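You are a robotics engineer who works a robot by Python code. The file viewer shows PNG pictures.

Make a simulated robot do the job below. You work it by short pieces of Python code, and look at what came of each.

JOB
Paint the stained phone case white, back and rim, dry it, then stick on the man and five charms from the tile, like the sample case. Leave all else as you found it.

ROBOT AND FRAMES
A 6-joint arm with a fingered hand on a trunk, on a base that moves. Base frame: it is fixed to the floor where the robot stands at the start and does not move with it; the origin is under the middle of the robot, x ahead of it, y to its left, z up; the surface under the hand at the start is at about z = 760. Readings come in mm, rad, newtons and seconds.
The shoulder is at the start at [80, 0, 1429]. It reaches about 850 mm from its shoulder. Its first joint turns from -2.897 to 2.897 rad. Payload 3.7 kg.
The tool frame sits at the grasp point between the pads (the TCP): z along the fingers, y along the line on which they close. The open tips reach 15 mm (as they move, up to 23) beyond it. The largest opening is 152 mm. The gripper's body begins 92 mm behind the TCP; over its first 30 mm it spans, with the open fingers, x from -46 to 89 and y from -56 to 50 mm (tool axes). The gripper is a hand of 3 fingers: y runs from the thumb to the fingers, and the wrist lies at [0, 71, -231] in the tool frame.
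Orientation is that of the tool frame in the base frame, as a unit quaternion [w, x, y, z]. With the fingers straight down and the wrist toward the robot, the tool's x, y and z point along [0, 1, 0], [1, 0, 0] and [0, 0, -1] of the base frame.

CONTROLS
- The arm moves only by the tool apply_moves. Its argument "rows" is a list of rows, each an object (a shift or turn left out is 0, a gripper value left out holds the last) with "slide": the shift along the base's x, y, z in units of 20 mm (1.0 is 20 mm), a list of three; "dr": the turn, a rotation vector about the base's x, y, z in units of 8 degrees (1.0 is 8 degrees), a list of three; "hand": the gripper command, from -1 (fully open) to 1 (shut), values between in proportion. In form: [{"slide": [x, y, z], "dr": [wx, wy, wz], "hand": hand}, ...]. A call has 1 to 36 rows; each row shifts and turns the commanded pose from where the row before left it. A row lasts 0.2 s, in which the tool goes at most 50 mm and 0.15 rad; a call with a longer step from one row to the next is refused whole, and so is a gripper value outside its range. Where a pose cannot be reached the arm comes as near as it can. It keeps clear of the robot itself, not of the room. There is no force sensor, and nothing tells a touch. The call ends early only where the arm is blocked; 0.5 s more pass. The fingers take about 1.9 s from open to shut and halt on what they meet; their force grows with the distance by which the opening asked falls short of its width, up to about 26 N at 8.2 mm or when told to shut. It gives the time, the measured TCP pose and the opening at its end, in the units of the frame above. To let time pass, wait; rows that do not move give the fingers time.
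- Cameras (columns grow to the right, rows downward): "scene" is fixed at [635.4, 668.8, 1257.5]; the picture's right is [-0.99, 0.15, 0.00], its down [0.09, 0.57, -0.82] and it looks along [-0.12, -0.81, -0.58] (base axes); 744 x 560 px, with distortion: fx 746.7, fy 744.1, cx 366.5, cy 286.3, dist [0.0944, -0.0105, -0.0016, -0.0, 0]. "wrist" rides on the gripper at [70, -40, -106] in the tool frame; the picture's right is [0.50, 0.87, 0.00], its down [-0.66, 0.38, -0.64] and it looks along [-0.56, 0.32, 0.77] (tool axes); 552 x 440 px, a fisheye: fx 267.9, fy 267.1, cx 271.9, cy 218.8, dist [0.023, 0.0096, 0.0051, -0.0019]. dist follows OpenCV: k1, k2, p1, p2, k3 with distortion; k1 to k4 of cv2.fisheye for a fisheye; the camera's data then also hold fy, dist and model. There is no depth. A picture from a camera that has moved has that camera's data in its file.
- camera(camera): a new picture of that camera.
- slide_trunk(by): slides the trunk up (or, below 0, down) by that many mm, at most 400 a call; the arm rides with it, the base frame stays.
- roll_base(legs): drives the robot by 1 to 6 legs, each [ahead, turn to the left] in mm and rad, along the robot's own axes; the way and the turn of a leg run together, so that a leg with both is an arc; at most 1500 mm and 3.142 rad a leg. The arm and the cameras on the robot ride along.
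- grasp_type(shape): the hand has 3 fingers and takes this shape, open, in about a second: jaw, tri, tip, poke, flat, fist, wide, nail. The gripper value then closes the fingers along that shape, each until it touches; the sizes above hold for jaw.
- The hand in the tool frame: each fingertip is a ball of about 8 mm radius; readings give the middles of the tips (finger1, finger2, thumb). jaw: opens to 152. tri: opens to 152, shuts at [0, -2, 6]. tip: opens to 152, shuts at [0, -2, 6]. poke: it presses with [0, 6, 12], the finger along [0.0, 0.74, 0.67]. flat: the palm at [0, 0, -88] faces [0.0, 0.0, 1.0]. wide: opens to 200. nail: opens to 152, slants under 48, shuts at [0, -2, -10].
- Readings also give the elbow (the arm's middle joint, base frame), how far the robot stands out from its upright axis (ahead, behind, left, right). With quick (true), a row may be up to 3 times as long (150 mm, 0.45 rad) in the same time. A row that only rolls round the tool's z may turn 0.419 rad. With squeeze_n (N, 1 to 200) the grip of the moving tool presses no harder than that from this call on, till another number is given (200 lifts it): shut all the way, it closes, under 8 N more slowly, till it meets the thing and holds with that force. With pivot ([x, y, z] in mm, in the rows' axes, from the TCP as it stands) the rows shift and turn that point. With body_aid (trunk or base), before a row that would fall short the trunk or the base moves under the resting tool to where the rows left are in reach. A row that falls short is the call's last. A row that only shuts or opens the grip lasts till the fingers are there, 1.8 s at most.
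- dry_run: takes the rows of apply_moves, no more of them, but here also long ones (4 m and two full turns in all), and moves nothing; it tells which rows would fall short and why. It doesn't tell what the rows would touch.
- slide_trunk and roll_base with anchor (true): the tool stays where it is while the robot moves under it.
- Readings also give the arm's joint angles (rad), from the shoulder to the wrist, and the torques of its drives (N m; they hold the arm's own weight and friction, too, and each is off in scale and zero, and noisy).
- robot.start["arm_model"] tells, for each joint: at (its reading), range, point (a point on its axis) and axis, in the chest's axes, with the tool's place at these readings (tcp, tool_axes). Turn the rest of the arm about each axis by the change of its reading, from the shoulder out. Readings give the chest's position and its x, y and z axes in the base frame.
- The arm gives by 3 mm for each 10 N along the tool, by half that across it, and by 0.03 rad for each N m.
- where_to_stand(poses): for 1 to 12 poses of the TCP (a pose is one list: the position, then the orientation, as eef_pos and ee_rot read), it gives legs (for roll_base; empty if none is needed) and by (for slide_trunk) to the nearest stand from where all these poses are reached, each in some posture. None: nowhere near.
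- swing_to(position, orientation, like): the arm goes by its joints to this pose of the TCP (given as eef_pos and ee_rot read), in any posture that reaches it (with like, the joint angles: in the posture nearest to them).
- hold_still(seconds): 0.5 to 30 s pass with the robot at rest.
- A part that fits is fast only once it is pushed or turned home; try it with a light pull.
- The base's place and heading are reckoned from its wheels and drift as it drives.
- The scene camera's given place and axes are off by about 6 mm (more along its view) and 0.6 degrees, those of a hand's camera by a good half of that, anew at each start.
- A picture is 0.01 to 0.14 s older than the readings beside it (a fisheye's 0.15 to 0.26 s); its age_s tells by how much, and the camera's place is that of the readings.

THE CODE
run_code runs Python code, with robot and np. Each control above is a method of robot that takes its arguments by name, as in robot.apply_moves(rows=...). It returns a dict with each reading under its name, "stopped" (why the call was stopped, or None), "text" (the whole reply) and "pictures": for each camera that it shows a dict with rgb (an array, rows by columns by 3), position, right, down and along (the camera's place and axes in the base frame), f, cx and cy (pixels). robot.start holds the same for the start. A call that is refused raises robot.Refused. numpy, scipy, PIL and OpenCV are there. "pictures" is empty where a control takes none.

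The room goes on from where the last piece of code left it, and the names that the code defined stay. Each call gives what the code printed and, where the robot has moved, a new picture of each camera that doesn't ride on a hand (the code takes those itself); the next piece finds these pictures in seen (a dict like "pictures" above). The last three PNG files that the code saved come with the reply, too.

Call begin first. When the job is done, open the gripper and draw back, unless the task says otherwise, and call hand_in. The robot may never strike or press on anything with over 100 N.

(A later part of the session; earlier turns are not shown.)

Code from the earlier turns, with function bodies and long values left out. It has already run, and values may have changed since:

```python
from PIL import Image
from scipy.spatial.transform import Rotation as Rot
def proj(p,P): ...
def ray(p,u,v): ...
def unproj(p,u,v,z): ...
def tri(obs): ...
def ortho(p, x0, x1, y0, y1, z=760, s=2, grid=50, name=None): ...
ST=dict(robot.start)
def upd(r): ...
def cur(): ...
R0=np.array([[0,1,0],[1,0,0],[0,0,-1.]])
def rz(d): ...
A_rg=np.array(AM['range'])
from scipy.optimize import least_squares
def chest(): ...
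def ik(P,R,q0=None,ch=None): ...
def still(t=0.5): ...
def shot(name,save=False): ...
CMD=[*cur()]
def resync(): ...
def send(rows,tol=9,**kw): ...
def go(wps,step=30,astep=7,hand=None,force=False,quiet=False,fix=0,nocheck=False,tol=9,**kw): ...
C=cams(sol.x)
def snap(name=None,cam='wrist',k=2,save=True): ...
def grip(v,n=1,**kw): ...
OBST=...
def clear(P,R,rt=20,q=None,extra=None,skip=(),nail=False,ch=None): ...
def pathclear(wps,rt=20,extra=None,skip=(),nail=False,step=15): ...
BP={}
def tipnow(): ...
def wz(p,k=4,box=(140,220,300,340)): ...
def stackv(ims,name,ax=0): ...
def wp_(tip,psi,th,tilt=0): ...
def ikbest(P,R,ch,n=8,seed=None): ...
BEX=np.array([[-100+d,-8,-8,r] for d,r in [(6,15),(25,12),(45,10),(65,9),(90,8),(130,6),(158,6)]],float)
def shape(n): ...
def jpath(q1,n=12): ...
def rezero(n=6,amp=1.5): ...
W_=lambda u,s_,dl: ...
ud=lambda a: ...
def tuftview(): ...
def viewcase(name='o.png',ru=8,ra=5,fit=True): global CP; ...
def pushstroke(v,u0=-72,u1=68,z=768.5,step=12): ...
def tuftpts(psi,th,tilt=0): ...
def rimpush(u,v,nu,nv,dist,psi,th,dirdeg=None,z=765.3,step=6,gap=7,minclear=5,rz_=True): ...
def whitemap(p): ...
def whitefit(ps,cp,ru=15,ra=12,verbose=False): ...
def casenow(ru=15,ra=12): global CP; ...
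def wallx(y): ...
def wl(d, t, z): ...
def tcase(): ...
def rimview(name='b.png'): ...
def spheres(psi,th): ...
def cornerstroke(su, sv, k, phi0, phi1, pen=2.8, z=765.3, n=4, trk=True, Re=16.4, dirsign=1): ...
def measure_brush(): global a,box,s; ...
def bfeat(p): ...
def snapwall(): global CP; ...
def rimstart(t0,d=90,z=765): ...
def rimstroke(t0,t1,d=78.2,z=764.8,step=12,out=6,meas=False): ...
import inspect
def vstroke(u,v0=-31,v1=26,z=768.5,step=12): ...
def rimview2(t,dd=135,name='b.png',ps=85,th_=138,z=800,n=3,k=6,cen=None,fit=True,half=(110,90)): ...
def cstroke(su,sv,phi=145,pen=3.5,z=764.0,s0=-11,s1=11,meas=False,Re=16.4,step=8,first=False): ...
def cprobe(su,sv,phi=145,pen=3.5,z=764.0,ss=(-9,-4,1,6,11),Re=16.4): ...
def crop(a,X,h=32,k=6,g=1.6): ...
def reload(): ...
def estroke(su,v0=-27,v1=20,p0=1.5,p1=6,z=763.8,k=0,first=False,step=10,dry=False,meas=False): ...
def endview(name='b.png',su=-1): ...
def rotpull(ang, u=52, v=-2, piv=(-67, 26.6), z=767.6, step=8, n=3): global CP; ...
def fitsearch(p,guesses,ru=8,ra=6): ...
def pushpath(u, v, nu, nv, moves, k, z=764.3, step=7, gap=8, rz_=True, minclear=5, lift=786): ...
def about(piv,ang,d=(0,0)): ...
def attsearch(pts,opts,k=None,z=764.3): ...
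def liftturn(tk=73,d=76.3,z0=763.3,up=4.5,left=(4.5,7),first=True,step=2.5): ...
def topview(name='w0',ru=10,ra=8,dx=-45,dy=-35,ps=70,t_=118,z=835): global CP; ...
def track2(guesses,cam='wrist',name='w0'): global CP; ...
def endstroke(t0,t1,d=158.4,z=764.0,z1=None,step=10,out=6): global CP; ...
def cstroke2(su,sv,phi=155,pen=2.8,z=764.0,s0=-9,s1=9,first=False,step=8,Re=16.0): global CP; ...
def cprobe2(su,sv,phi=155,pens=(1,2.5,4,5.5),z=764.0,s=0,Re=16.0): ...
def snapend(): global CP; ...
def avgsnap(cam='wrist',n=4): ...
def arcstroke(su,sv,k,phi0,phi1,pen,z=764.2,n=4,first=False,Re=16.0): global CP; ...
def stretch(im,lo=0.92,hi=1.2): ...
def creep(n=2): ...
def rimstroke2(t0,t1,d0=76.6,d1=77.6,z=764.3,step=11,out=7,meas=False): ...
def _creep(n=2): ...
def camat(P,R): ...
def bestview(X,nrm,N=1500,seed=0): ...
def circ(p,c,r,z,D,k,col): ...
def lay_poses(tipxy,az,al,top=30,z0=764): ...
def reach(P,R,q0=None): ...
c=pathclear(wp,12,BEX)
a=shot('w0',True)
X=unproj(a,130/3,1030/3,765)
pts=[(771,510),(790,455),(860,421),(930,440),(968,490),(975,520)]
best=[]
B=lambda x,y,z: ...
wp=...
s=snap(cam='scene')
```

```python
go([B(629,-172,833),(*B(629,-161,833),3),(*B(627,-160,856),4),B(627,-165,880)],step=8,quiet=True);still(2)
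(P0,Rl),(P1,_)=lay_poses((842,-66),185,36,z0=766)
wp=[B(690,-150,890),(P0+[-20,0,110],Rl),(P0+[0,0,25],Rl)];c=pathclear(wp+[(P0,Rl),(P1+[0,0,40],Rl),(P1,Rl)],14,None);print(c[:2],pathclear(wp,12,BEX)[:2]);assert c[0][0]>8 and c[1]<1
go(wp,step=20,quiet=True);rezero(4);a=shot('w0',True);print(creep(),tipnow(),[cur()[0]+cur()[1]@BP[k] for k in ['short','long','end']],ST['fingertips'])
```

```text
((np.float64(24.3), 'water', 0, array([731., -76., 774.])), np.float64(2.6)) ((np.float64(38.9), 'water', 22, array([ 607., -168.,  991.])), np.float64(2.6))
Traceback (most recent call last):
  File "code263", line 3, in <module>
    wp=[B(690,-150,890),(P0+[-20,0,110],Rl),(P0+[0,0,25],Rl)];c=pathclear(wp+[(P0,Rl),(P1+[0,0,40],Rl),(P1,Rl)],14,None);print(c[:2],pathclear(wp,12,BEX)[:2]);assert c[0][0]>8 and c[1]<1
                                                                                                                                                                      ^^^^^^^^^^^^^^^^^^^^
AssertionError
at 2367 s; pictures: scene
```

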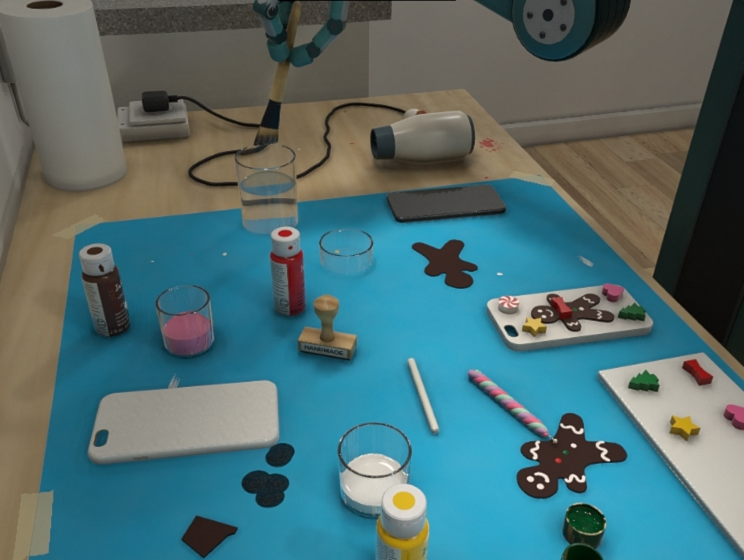

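```python
wp=[B(700,-150,885),wp_((790,-110,850),30,110),(P0+[0,0,55],Rl),(P0+[0,0,25],Rl)];c=pathclear(wp+[(P0,Rl),(P1+[0,0,40],Rl),(P1,Rl)],14,None);print(c[:2],pathclear(wp,12,BEX)[:2]);assert c[0][0]>8 and c[1]<1
go(wp,step=20,quiet=True);rezero(4);a=shot('w0',True);print(creep(),tipnow(),[cur()[0]+cur()[1]@BP[k] for k in ['short','long','end']],ST['fingertips'])
```

```text
((np.float64(24.3), 'water', 0, array([731., -76., 774.])), np.float64(0.0)) ((np.float64(37.9), 'water', 22, array([ 609., -168.,  990.])), np.float64(0.0))
rezero [-0.29  1.24  0.81] [ 0.19 -0.07 -0.06] sd [0.68 0.48 0.44]
TIP [ -1.8  -4.  114.5] res 1.7 [840.58 -61.53 791.14] [array([839.32, -75.95, 794.16]), array([841.84, -47.11, 788.12]), array([750.89, -73.4 , 923.71])] [[8.9, 4.8, 4.3], [-9.4, 4.5, 4.4], [0.3, -9.8, 3.4]]
at 2375 s; pictures: scene, w0.png
```

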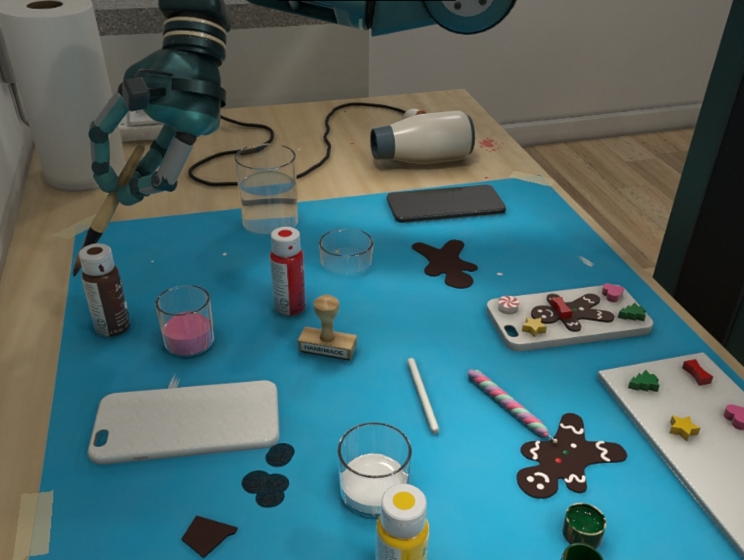

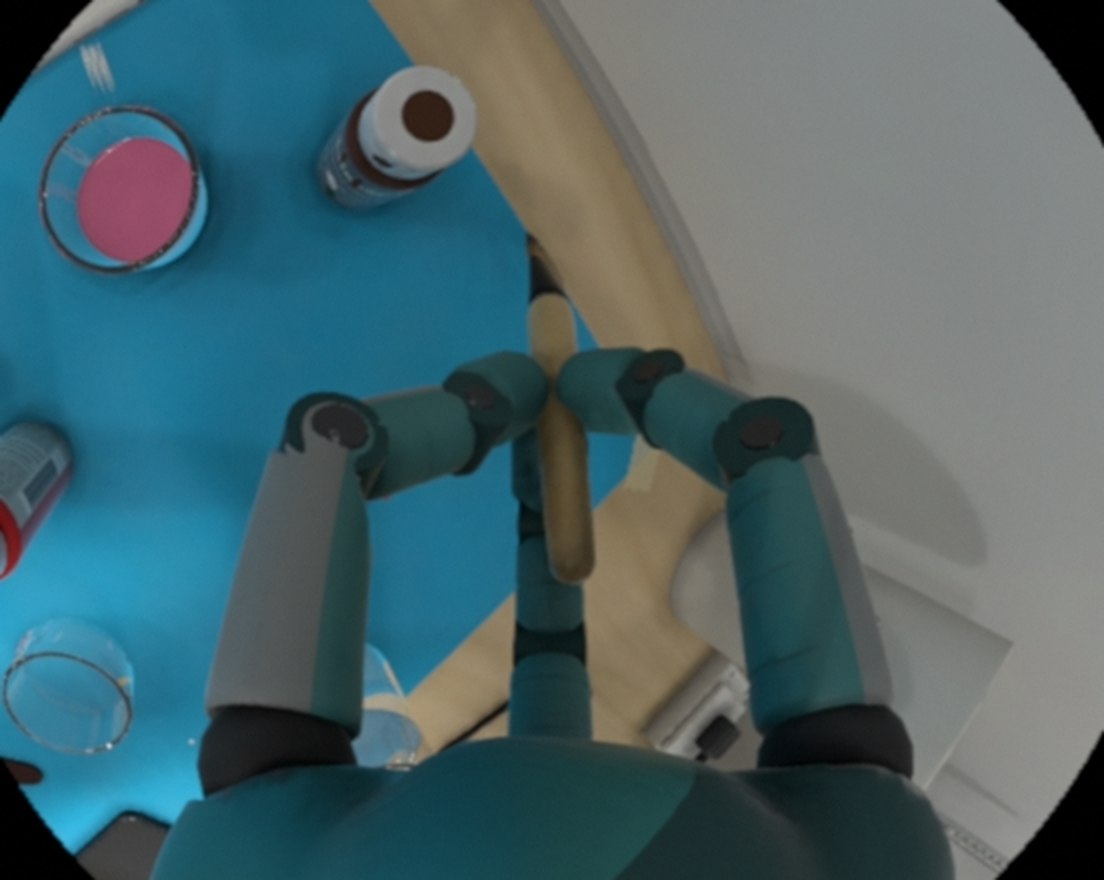

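```python
TIP=np.array([-2.0,-1.2,114.3])
tipL=np.array([836,-67.]);Pa=np.r_[tipL,763.5]-Rl@TIP
go([(Pa+[0,0,8],Rl),(Pa,Rl,3)],step=10,quiet=True)
for sq in [12,6,3]:
    send([{}]*3,squeeze_n=sq);print(sq,ST['finger_gap'],ST['fingertips'])
rel=Pa-np.r_[tipL,763.5];L=np.linalg.norm(rel);e0=np.degrees(np.arcsin(rel[2]/L));hd=rel[:2]/np.linalg.norm(rel[:2]);print(L,e0,hd)
arc=lambda e:np.r_[tipL+hd*L*np.cos(np.radians(e)),763.5+L*np.sin(np.radians(e))]
def both(name='b.png',box=(40,140,260,330)):
    still(0.5);a=snap();s=snap(cam='scene')
    A=Image.fromarray(np.clip(a['rgb']*1.4,0,255).astype(np.uint8)).crop((120,40,440,400)).resize((854,960),Image.BICUBIC)
    Bi=Image.fromarray(np.clip(s['rgb']*1.3,0,255).astype(np.uint8)).crop(box);Bi=Bi.resize((int(Bi.width*960/Bi.height),960),Image.BICUBIC)
    Image.fromarray(np.hstack([np.array(A),np.array(Bi)])).save(name);return a,s
go([(arc(e),Rl) for e in np.linspace(e0,38,5)[1:]],step=4,quiet=True);print(ST['finger_gap'],ST['fingertips']);both()
```

```text
12 10.4 [[8.9, 4.8, 4.3], [-9.0, 4.3, 5.1], [0.3, -9.8, 5.3]]
6 10.5 [[10.3, 6.0, 5.0], [-10.0, 6.2, 4.8], [0.3, -10.9, 5.1]]
3 11.2 [[10.3, 6.0, 5.0], [-10.0, 6.2, 4.8], [0.3, -10.9, 5.1]]
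114.32379454864152 55.16883271056565 [-1.   -0.09]
10.1 [[11.2, 5.8, 5.0], [-11.3, 5.6, 5.9], [0.5, -12.5, 6.4]]
at 2383 s; pictures: scene, b.png
```

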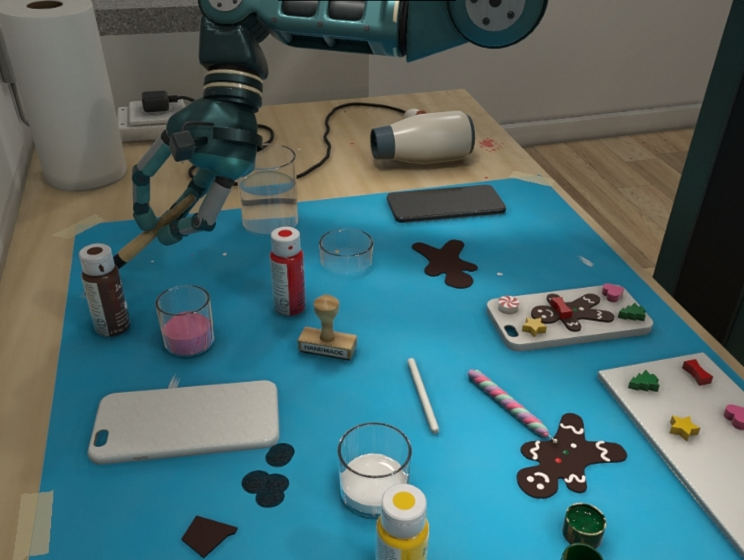

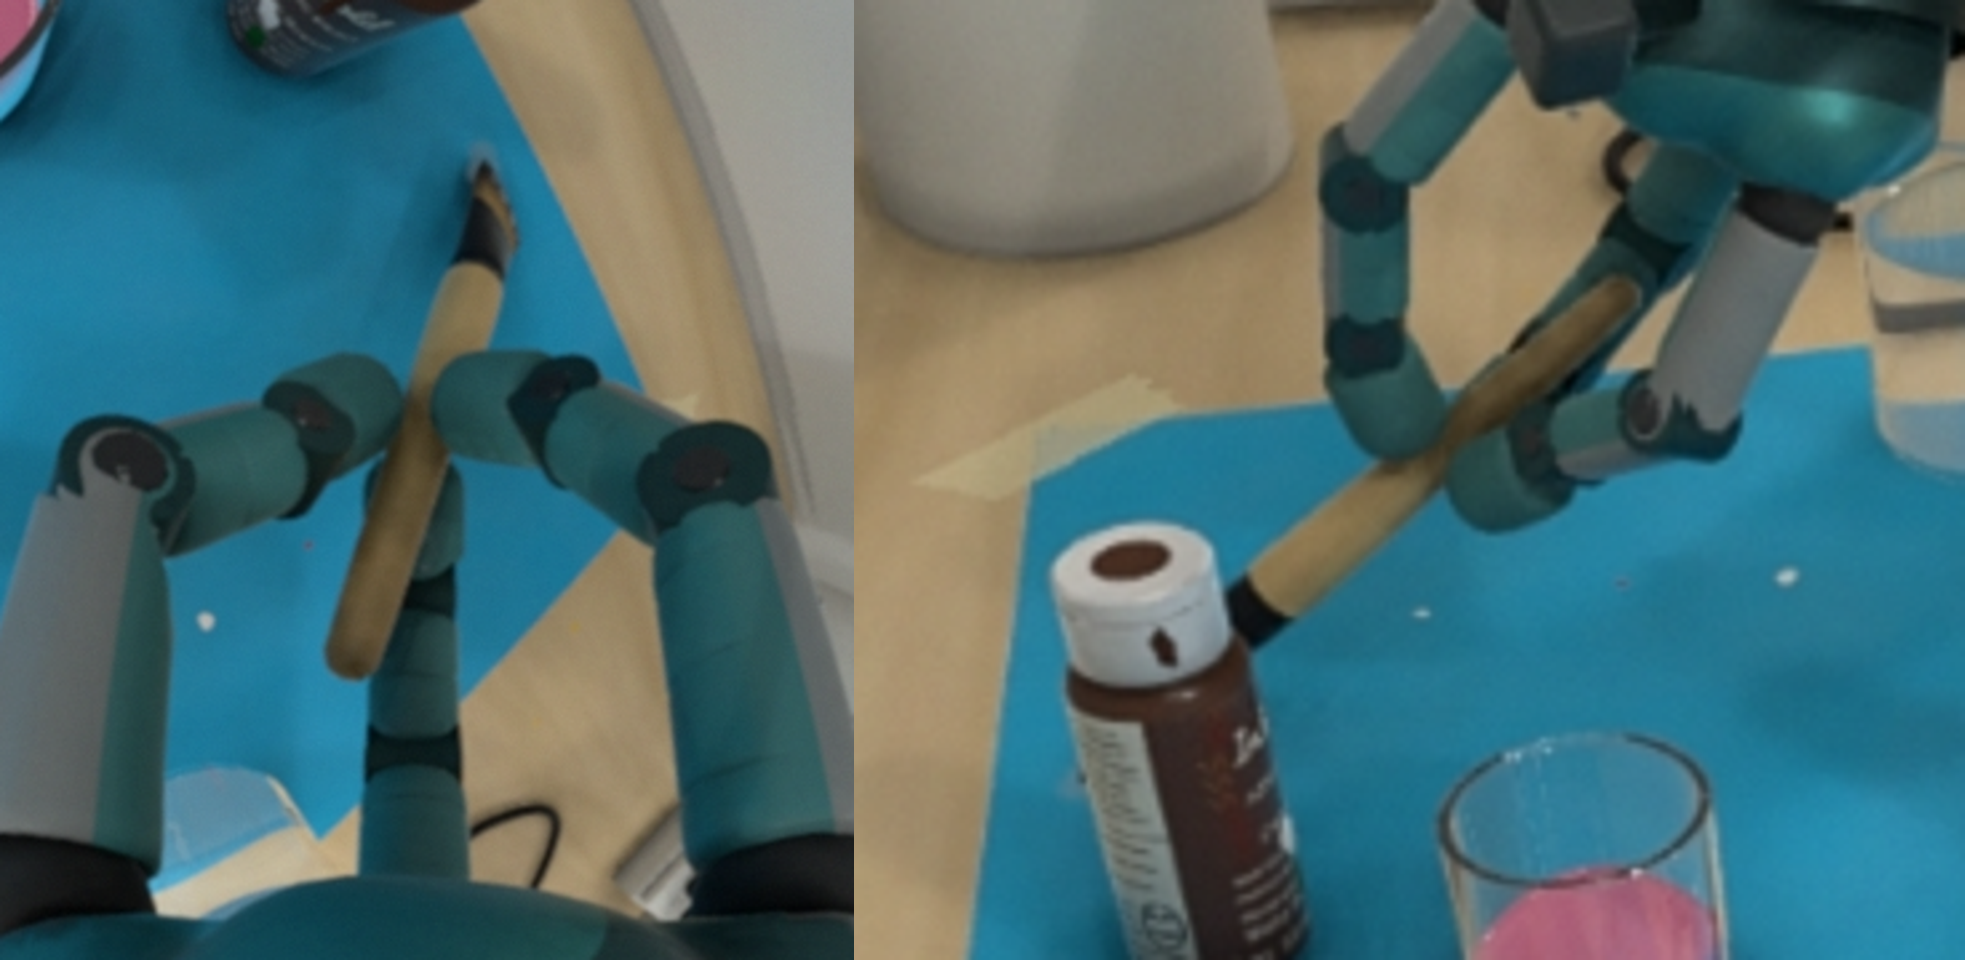

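```python
go([(arc(e),Rl) for e in np.linspace(38,11,8)[1:]],step=4,quiet=True);print(ST['finger_gap'],ST['fingertips'],cur()[0]);both()
```

```text
10.7 [[11.2, 5.8, 5.0], [-12.2, 7.5, 6.4], [0.1, -14.6, 5.9]] [723.6 -77.4 785.8]
at 2387 s; pictures: scene, b.png
```

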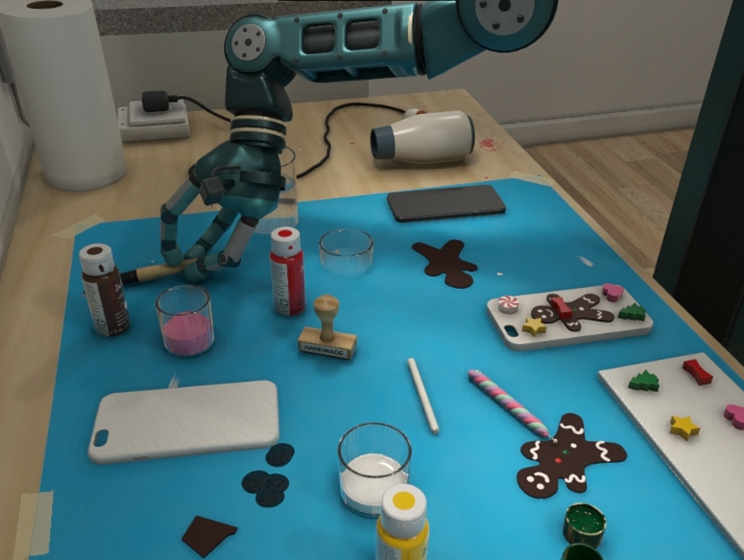

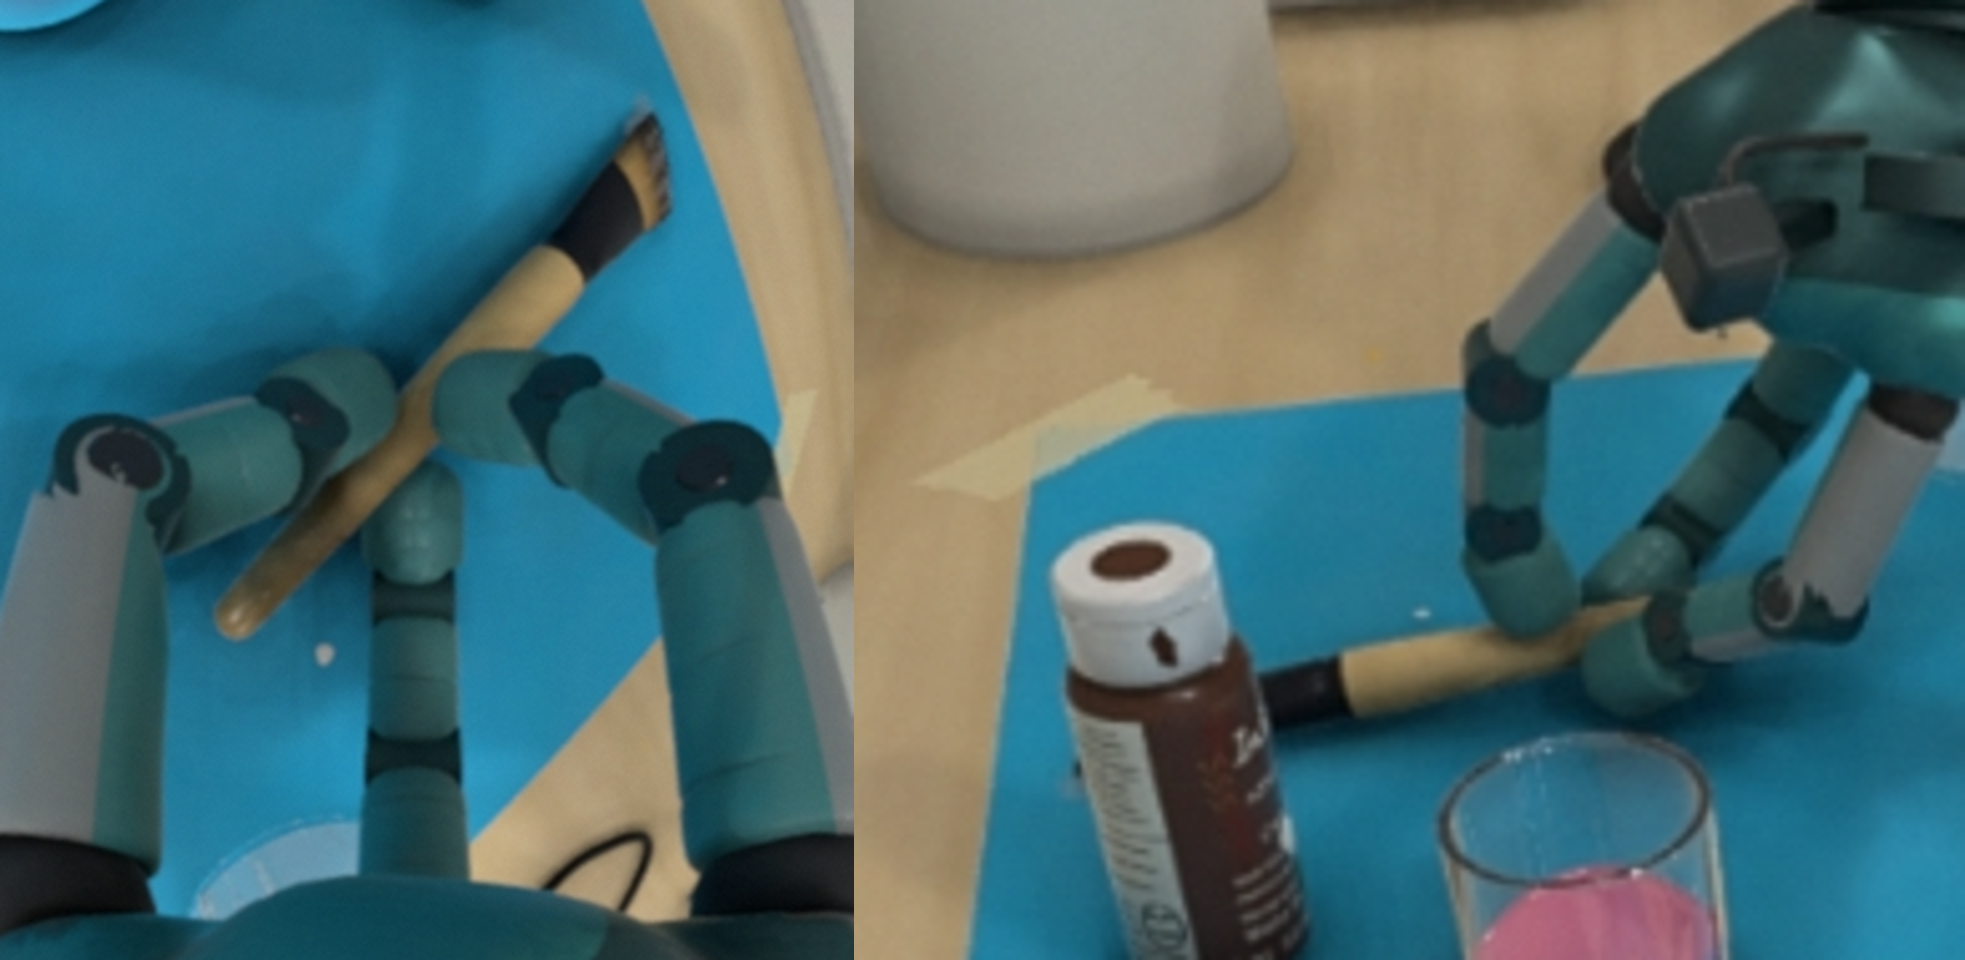

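```python
go([(CMD[0]+[0,0,-3.5],None)],step=2,quiet=True)
for h in [0.8,0.72,0.65]: grip(h,2)
print(ST['finger_gap'],ST['fingertips'],cur()[0])
go([(CMD[0]+[0,0,25],None,5),(CMD[0]+[10,0,80],None)],step=15,quiet=True);a,s=both()
```

```text
27.6 [[17.5, 10.7, 6.8], [-19.5, 11.0, 5.0], [0.1, -22.7, 6.4]] [722.9 -77.1 782.5]
at 2393 s; pictures: scene, b.png
```

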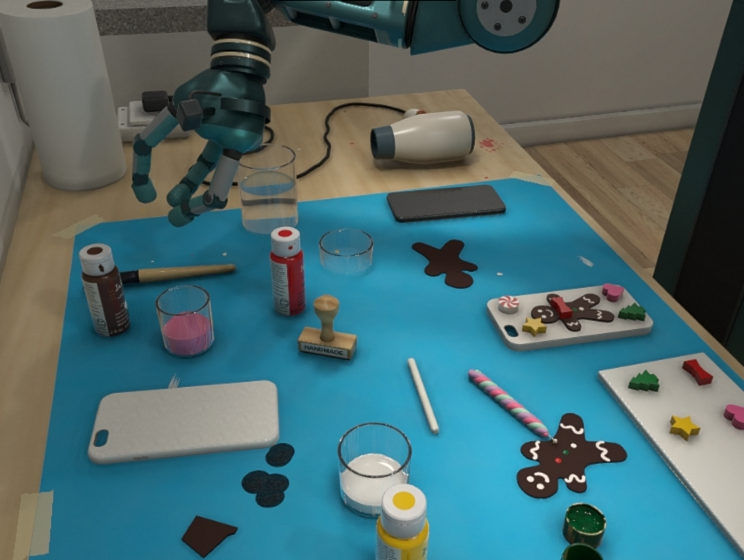

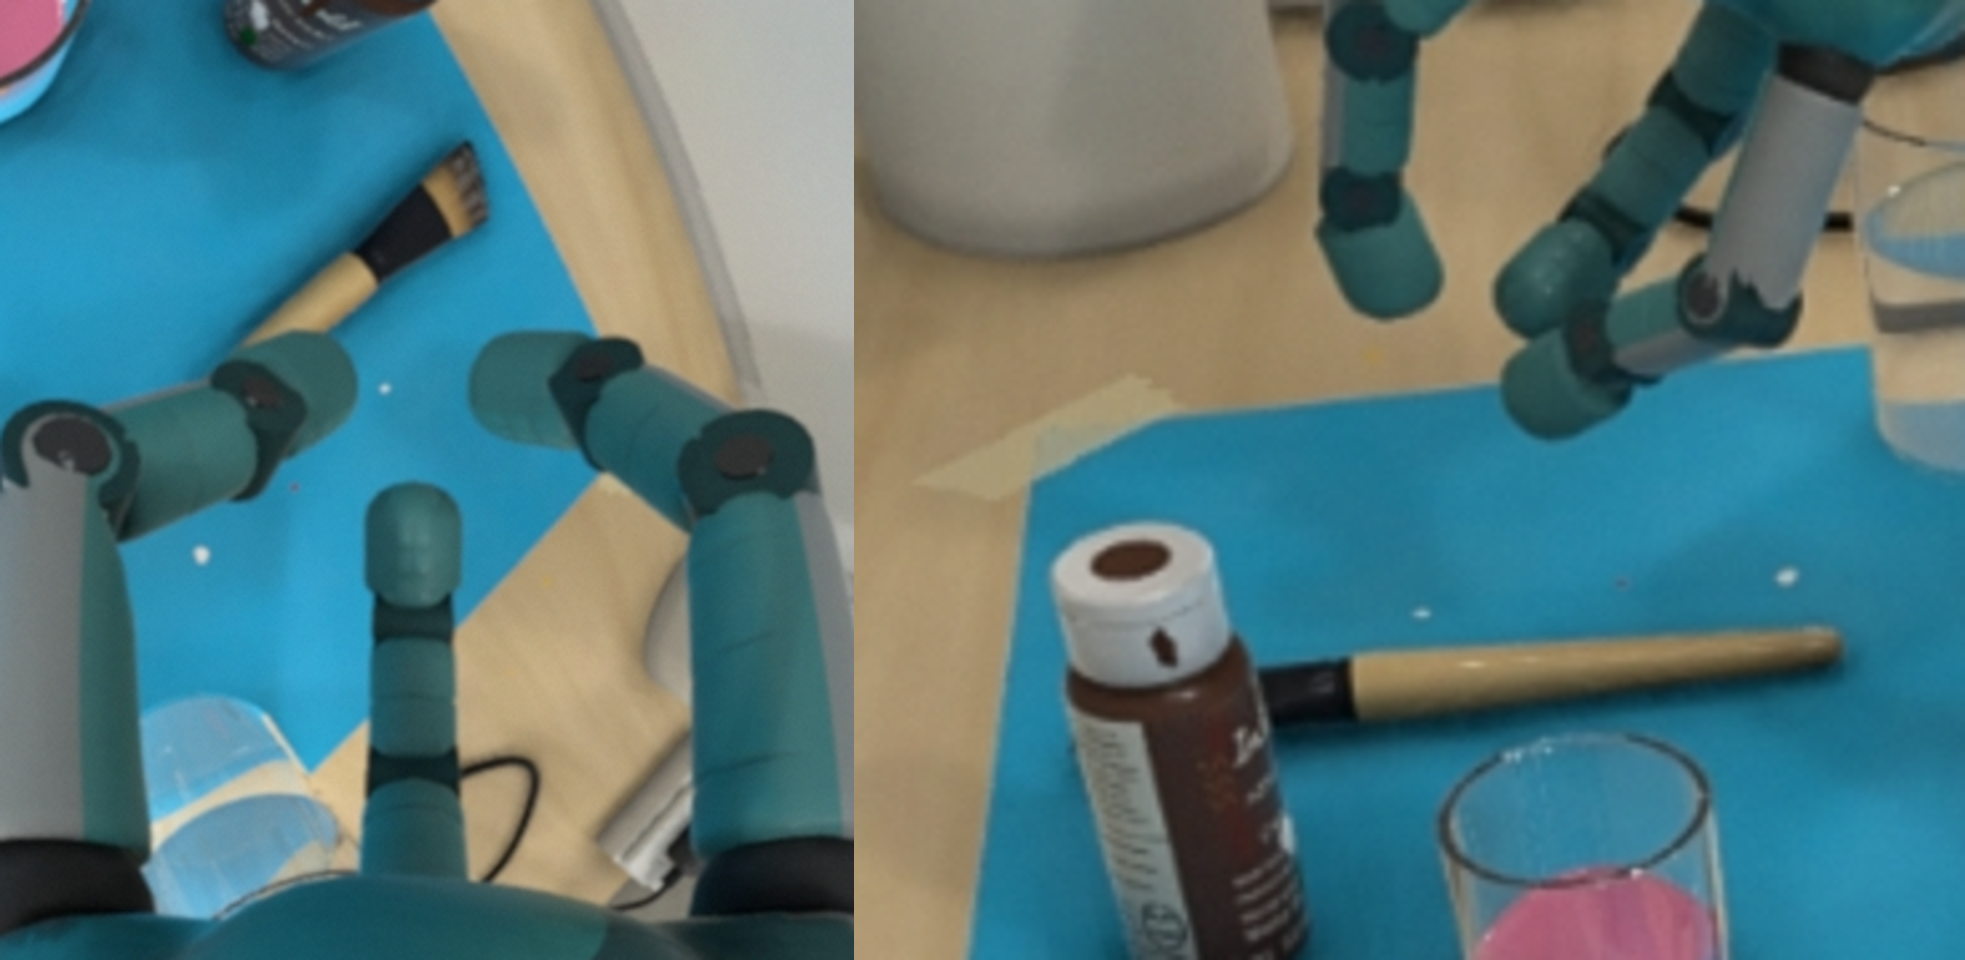

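```python
s=snap(cam='scene')
E=unproj(s,40+(1840-854)/5.053,140+648/5.053,764.5);J=unproj(s,40+(1355-854)/5.053,140+686/5.053,767);print(E,J,np.degrees(np.arctan2(*(E-J)[1::-1])))
Tp=unproj(a,120+478/2.667,40+185/2.667,764);print(Tp)
print(A_rg)
for yaw in [0,45,95,120,140,160,183,200,230,275,320]:
    R=rz(yaw)@R0;print(yaw,[[np.round(q[[3,4,5,6]],2).tolist() for q in ikbest(np.array(P),R,chest(),n=6)] for P in [(755,-75,760),(713,-95,770)]])
```

```text
[672.48 -78.41 764.5 ] [779.58 -73.01 767.  ] -177.1181883497451
[835.01 -72.12 764.  ]
[[-2.86  2.86]
 [-1.15  2.16]
 [ 0.    0.  ]
 [ 0.03  2.57]
 [-2.86  2.86]
 [-2.01  0.96]
 [-3.    3.  ]]
0 [[], []]
45 [[], []]
95 [[], [[0.8, -0.73, -1.27, -1.5]]]
120 [[[0.56, -0.77, -0.91, -1.72]], [[1.01, -0.66, -1.05, -1.94]]]
140 [[[0.77, -0.58, -0.76, -2.18]], [[1.12, -0.47, -0.87, -2.36]]]
160 [[[0.86, -0.25, -0.63, -2.76]], [[1.16, -0.15, -0.76, -2.9]]]
183 [[[0.86, 0.26, -0.63, 2.74]], [[1.15, -2.86, 0.78, -0.45], [1.15, 0.28, -0.78, 2.7]]]
200 [[[0.78, 0.55, -0.74, 2.25]], [[1.1, 0.52, -0.9, 2.27]]]
230 [[[0.37, 0.82, -0.93, 1.52], [0.1, -2.22, 0.83, -1.78], [0.38, -2.32, 0.93, -1.62]], [[0.9, 0.71, -1.18, 1.68]]]
275 [[], []]
320 [[], []]
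at 2393 s; pictures: none, as the robot has not moved
```

```python
cc=chest()
for zc in [1300,1330,1360]:
    ch=(np.array([cc[0][0],cc[0][1],zc]),cc[1])
    for yaw,P in [(93,(750,-75,758)),(93,(750,-75,800)),(130,(730,-90,770)),(160,(713,-95,765)),(213,(750,-75,758)),(250,(730,-90,765)),(265,(713,-95,765)),(183,(713,-95,765))]:
        print(zc,yaw,[np.round(q[[3,4,5,6]],2).tolist() for q in ikbest(np.array(P),rz(yaw)@R0,ch,n=5)])
print(ST['joint angles'])
```

```text
1300 93 [[0.96, -0.7, -1.5, -1.6]]
1300 93 [[1.15, -0.7, -1.64, -1.71]]
1300 130 [[1.38, -0.5, -1.24, -2.31]]
1300 160 [[1.52, -0.12, -1.08, -2.96]]
1300 213 [[1.23, 0.54, -1.19, 2.22]]
1300 250 [[1.09, 0.7, -1.6, 1.6]]
1300 265 [[1.06, 0.68, -1.77, 1.37]]
1300 183 [[1.51, 0.22, -1.1, 2.8]]
1330 93 [[0.78, -0.71, -1.39, -1.5]]
1330 93 [[1.02, -0.7, -1.54, -1.63]]
1330 130 [[1.26, -0.52, -1.14, -2.25]]
1330 160 [[1.41, -0.13, -0.97, -2.94]]
1330 213 [[1.09, 0.57, -1.09, 2.15]]
1330 250 [[0.94, 0.7, -1.5, 1.51]]
1330 265 [[0.91, 0.67, -1.66, 1.29]]
1330 183 [[1.4, 0.24, -0.99, 2.77]]
1360 93 [[0.46, -0.75, -1.23, -1.35]]
1360 93 [[0.86, -0.7, -1.44, -1.54]]
1360 130 [[1.12, -0.56, -1.04, -2.18]]
1360 160 [[1.28, -0.14, -0.85, -2.92]]
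1360 213 [[0.93, 0.62, -0.98, 2.06]]
1360 250 [[0.73, 0.71, -1.38, 1.41]]
1360 265 [[0.69, 0.67, -1.53, 1.19]]
1360 183 [[1.27, 0.26, -0.88, 2.73]]
[0.384, 0.278, 0.0, 1.428, 0.63, -1.763, 0.487]
at 2393 s; pictures: none, as the robot has not moved
```

```python
def swing(P,R,like=None):
    q=Rot.from_matrix(R).as_quat();kw={} if like is None else {'like':[float(x) for x in like]}
    upd(robot.swing_to(position=[float(x) for x in P],orientation=[float(q[3]),float(q[0]),float(q[1]),float(q[2])],**kw));resync()
    print('swing t%.0f'%ST['t'],cur()[0],np.round(ST['joint angles'],2))
def swingto(P,R,seed,rt=20,nail=False,minclear=25):
    q,e=ik(np.asarray(P,float),R,seed);assert e<0.5,e
    q0=np.array(ST['joint angles']);best=(1e9,);zmin=1e9
    for t,(p,r) in zip(np.linspace(0,1,25)[1:],jpath(q,24)):
        c=clear(p,r,rt,q0+(q-q0)*t,nail=nail);zmin=min(zmin,p[2])
        if c[0]<best[0]: best=c
    print('swing clear',best,'zmin',round(zmin));assert best[0]>minclear
    swing(P,R,q)
go([(np.array([700,-70,990.]),None)],step=25,quiet=True)
upd(robot.slide_trunk(by=-58));resync();print(chest()[0],cur()[0])
swingto((700,-75,950),rz(93)@R0,[-0.2,0.3,0,1.5,-0.7,-1.9,-1.8])
shape('nail');grip(0.62,1,squeeze_n=25);print(ST['finger_gap'],ST['fingertips'])
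```

```text
Traceback (most recent call last):
  File "code270", line 13, in <module>
    go([(np.array([700,-70,990.]),None)],step=25,quiet=True)
    ~~^^^^^^^^^^^^^^^^^^^^^^^^^^^^^^^^^^^^^^^^^^^^^^^^^^^^^^
  File "code31", line 9, in go
    if 'would fall short' in d and not force: raise Exception(d['would fall short'])
                                              ^^^^^^^^^^^^^^^^^^^^^^^^^^^^^^^^^^^^^^
Exception: row 4, 5, 6 (row 4: joint 5 at its end (1 is at the shoulder); short by 8.0 mm and 0.0 rad; no clear posture reaches the last pose from here; it does with the base -100.0 mm ahead and 0.0 to the left; it does with the tool turned by [-0.035, -0.262, -0.035] rad about the base axes; with body_aid the robot looks for a place from which the rows are in reach)
at 2393 s; pictures: scene
```

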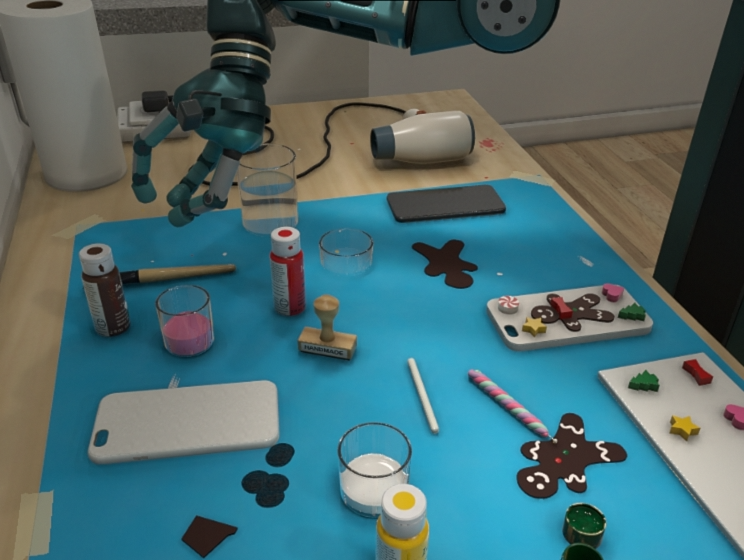

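```python
go([(np.array([735,-75,905.]),None)],step=25,quiet=True)
swingto((700,-75,960),rz(110)@R0,[-0.2,0.3,0,1.5,-0.7,-1.7,-1.8])
shape('nail');grip(0.62,1,squeeze_n=25);print(ST['finger_gap'],ST['fingertips'])
upd(robot.slide_trunk(by=-58));resync();print(chest()[0],cur()[0])
```

```text
swing clear (np.float64(69.4), 'brown', 21) zmin 910
swing t2398 [700.2 -76.  959.9] [ 0.02  0.39  0.    1.72 -0.66 -1.77 -2.19]
nail 142.6 [[72.2, 40.8, 6.8], [-72.2, 41.4, 7.3], [0.3, -83.4, 7.0]]
28.5 [[19.9, 10.5, -9.7], [-19.5, 11.4, -9.6], [-0.7, -23.3, -9.2]]
[ 191.3   -0.7 1330.9] [700.8 -75.7 903.1]
at 2403 s; pictures: scene
```

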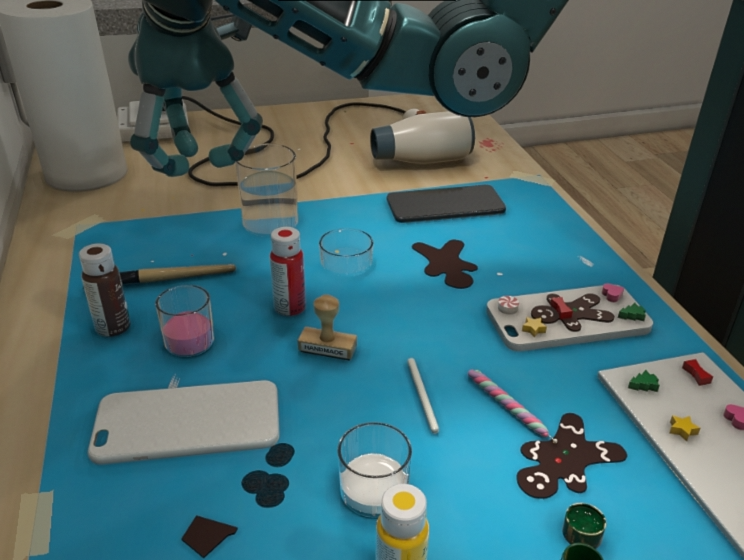

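```python
grip(0.45,1)
g=E[:2]+(J-E)[:2]/np.linalg.norm((J-E)[:2])*74;azb=182.8;Rg=rz(azb-90)@R0;P=np.r_[g,0]+Rg[:,1]*6
wp=[((730,-80,870),rz(100)@R0),((P[0],P[1],830),Rg),((P[0],P[1],782),Rg,12)]
c=pathclear(wp+[((P[0],P[1],758),Rg),((715,-100,765),rz(160)@R0)],30,nail=True);print(c[:2]);assert c[0][0]>5 and c[1]<1
go(wp,step=20,fix=2);a=shot('w0')
im=ortho(a,665,845,-125,-25,z=767,s=6,grid=10);Image.fromarray(np.clip(im*1.3,0,255).astype(np.uint8)).save('b.png');print(g,P,ST['fingertips'])
```

```text
((np.float64(13.0), 'water', 5, array([735., -80., 760.])), np.float64(0.0))
t 2406.1 at [745.8 -68.7 782.4] err [-0.29 -0.01  0.4 ] aerr [0.11 0.12 0.06] gap 39.6 q [-0.01  0.57  0.    0.95 -0.7  -1.5  -1.57]
[746.38 -74.68] [746.09 -68.69   0.  ] [[24.4, 13.9, -9.9], [-25.0, 13.9, -10.0], [-0.1, -29.5, -10.8]]
at 2407 s; pictures: scene, b.png
```

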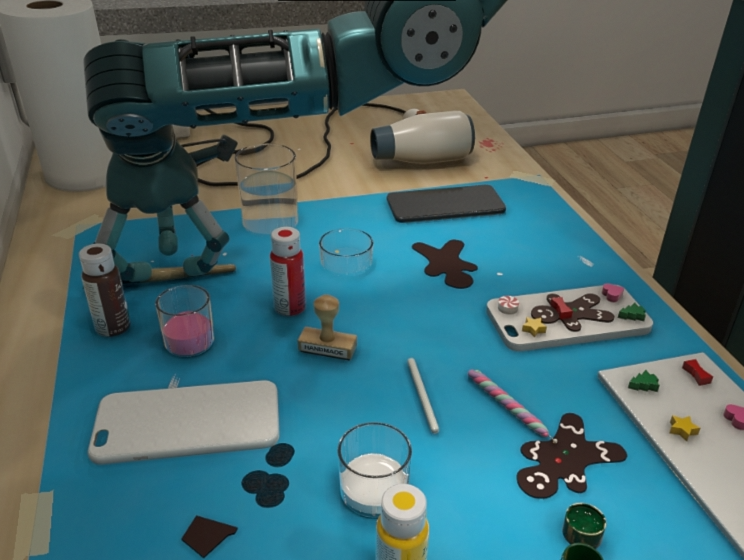

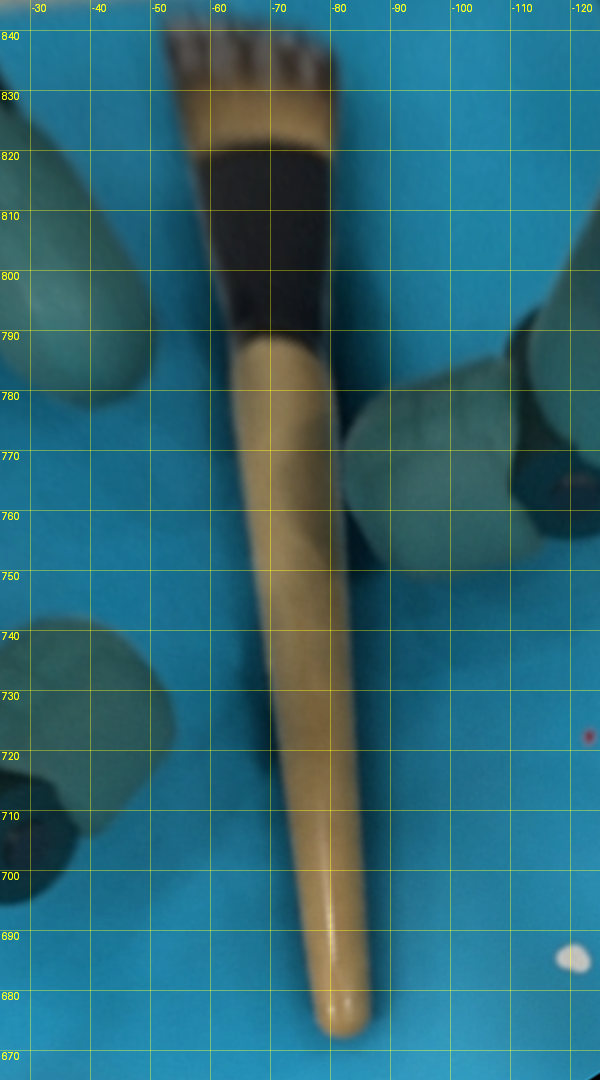

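```python
Rg=rz(95)@R0;g=np.array([746.4,-75.5]);P=np.r_[g,0]+Rg[:,1]*5.5
R2=rz(159)@R0;P2=np.r_[718,-103,0]+R2[:,1]*4.5
c=pathclear([((P[0],P[1],760),Rg),((P[0],P[1],768),rz(120)@R0),((P2[0],P2[1],768),R2),((P2[0],P2[1],760),R2)],24,nail=True);print(c[:2]);assert c[0][0]>8 and c[1]<1
go([((P[0],P[1],772),Rg)],step=6,fix=1,quiet=True);go([((P[0],P[1],759.0),Rg)],step=3,quiet=True)
grip(1,squeeze_n=5);grip(1,2);print(ST['finger_gap'],ST['fingertips'],ST['eef_pos'])
go([((P[0],P[1],767),Rg)],step=3,quiet=True);a=shot('x')
go([((P[0],P[1],767),rz(120)@R0),((P2[0],P2[1],767),R2)],step=8,astep=4,quiet=True);print(ST['finger_gap']);b=shot('x')
stackv([wz(x,2,(100,40,460,380)) for x in (a,b)],'o.png',1)
```

```text
((np.float64(10.0), 'brown', 14, array([746., -70., 766.])), np.float64(0.0))
13.8 [[11.3, 6.1, -11.2], [-7.9, 4.2, -9.9], [0.1, -20.8, -9.0]] [745.8, -70.6, 760.0]
13.3
at 2417 s; pictures: scene, o.png
```

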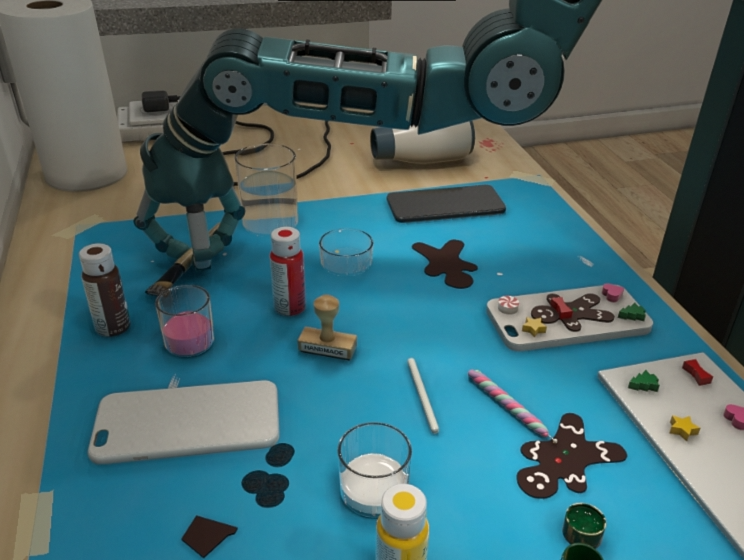

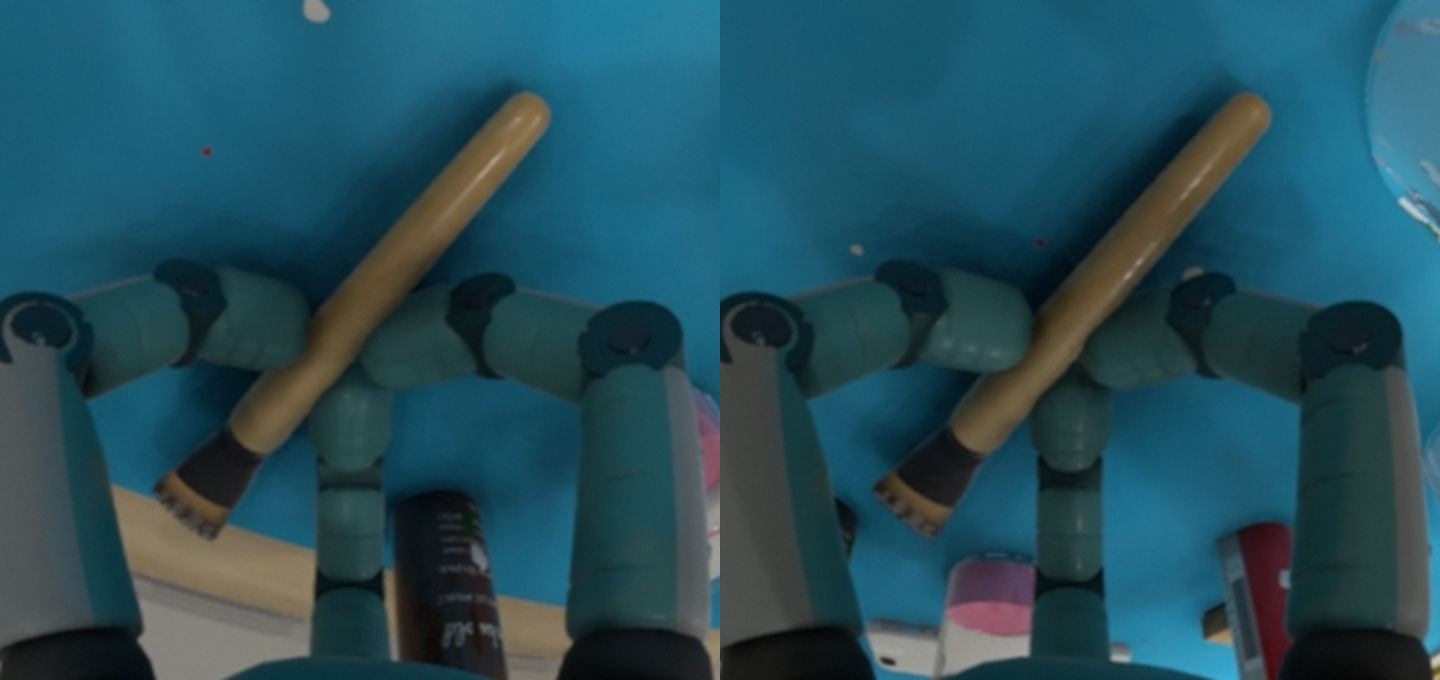

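```python
go([((P2[0],P2[1],760),R2)],step=2.5,quiet=True);grip(0.7,1);grip(0.45,1)
go([((P2[0],P2[1],785),R2)],step=6,quiet=True)
c=pathclear([((P2[0]+8,P2[1],785),rz(100)@R0)],30,nail=True);print(c[:2]);assert c[0][0]>5 and c[1]<1
go([((P2[0]+8,P2[1],785),rz(100)@R0)],step=10,astep=7,quiet=True);a=shot('w0')
im=ortho(a,660,790,-190,0,z=767,s=6,grid=10);Image.fromarray(np.clip(im*1.3,0,255).astype(np.uint8)).save('b.png')
```

```text
((np.float64(17.7), 'water', 9, array([ 714., -101.,  785.])), np.float64(0.0))
at 2425 s; pictures: scene, b.png
```

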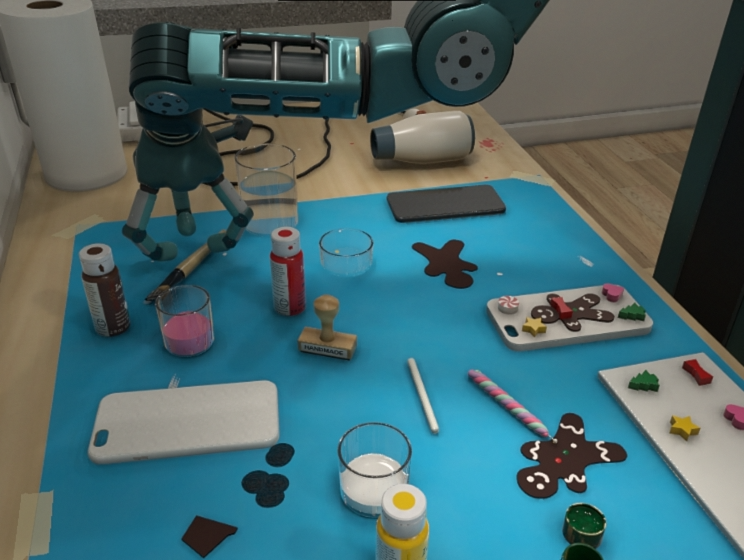

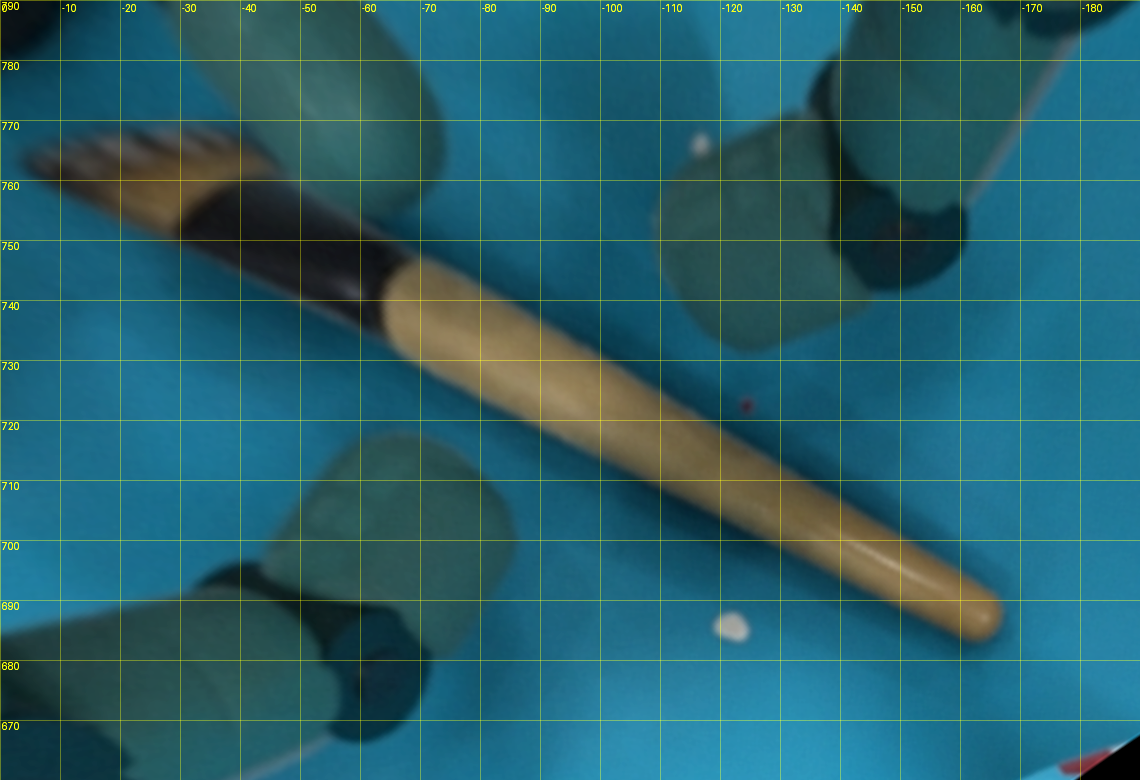

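```python
g=np.array([686,-166])+ud(61.2)*82;Rg=rz(91.2)@R0;P=g+ud(-28.8)*5.5
R2=rz(123.2)@R0;g2=np.array([717.5,-181.5])+ud(93.2)*82;P2=g2+ud(3.2)*6
c=pathclear([((P[0],P[1],760),Rg),((P2[0],P2[1],768),R2),((P2[0],P2[1],760),R2)],30,nail=True);print(c[:2]);assert c[0][0]>5 and c[1]<1
go([((P[0],P[1],776),Rg)],step=6,fix=1,quiet=True);go([((P[0],P[1],759.0),Rg)],step=3,quiet=True)
grip(1,squeeze_n=5);grip(1,2);print(ST['finger_gap'],ST['fingertips'],ST['eef_pos'])
go([((P[0],P[1],765),Rg)],step=3,quiet=True);a=shot('x')
go([((P2[0],P2[1],765),R2)],step=8,astep=4,quiet=True);print(ST['finger_gap'])
go([((P2[0],P2[1],760),R2)],step=2.5,quiet=True);grip(0.7,1);grip(0.5,1)
go([((P2[0],P2[1],790),R2,6),((P2[0],P2[1],830),R2)],step=12,quiet=True);b=shot('w0')
im=ortho(b,660,790,-190,0,z=767,s=6,grid=10);Image.fromarray(np.clip(im*1.3,0,255).astype(np.uint8)).save('b.png')
```

```text
((np.float64(-2.3), 'water', 5, array([727., -98., 762.])), np.float64(0.0))
Traceback (most recent call last):
  File "code275", line 3, in <module>
    c=pathclear([((P[0],P[1],760),Rg),((P2[0],P2[1],768),R2),((P2[0],P2[1],760),R2)],30,nail=True);print(c[:2]);assert c[0][0]>5 and c[1]<1
                                                                                                                       ^^^^^^^^^^^^^^^^^^^^
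AssertionError
at 2425 s; pictures: none, as the robot has not moved
```

```python
g=np.array([686,-166])+ud(61.2)*97;Rg=rz(91.2)@R0;P=g+ud(-28.8)*5.5
R2=rz(123.2)@R0;g2=np.array([721,-179.5])+ud(93.2)*97;P2=g2+ud(3.2)*6
c=pathclear([((P[0],P[1],785),Rg),((P[0],P[1],760),Rg),((P2[0],P2[1],768),R2),((P2[0],P2[1],760),R2)],30,nail=True);print(c[:2]);assert c[0][0]>5 and c[1]<1
go([((P[0],P[1],785),Rg),((P[0],P[1],776),Rg)],step=6,fix=1,quiet=True);go([((P[0],P[1],759.0),Rg)],step=3,quiet=True)
grip(1,squeeze_n=5);grip(1,2);print(ST['finger_gap'],ST['fingertips'],ST['eef_pos'])
go([((P[0],P[1],765),Rg)],step=3,quiet=True);a=shot('x')
go([((P2[0],P2[1],765),R2)],step=8,astep=4,quiet=True);print(ST['finger_gap'])
go([((P2[0],P2[1],760),R2)],step=2.5,quiet=True);grip(0.7,1);grip(0.5,1)
go([((P2[0],P2[1],790),R2,6),((P2[0],P2[1],830),R2)],step=12,quiet=True);b=shot('w0')
im=ortho(b,660,790,-190,0,z=767,s=6,grid=10);Image.fromarray(np.clip(im*1.3,0,255).astype(np.uint8)).save('b.png')
```

```text
((np.float64(5.9), 'water', 5, array([722., -82., 760.])), np.float64(0.0))
14.6 [[18.9, 11.5, -10.5], [-9.9, 6.1, -10.2], [0.2, -13.3, -11.5]] [737.4, -84.3, 759.0]
15.1
at 2440 s; pictures: scene, b.png
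```

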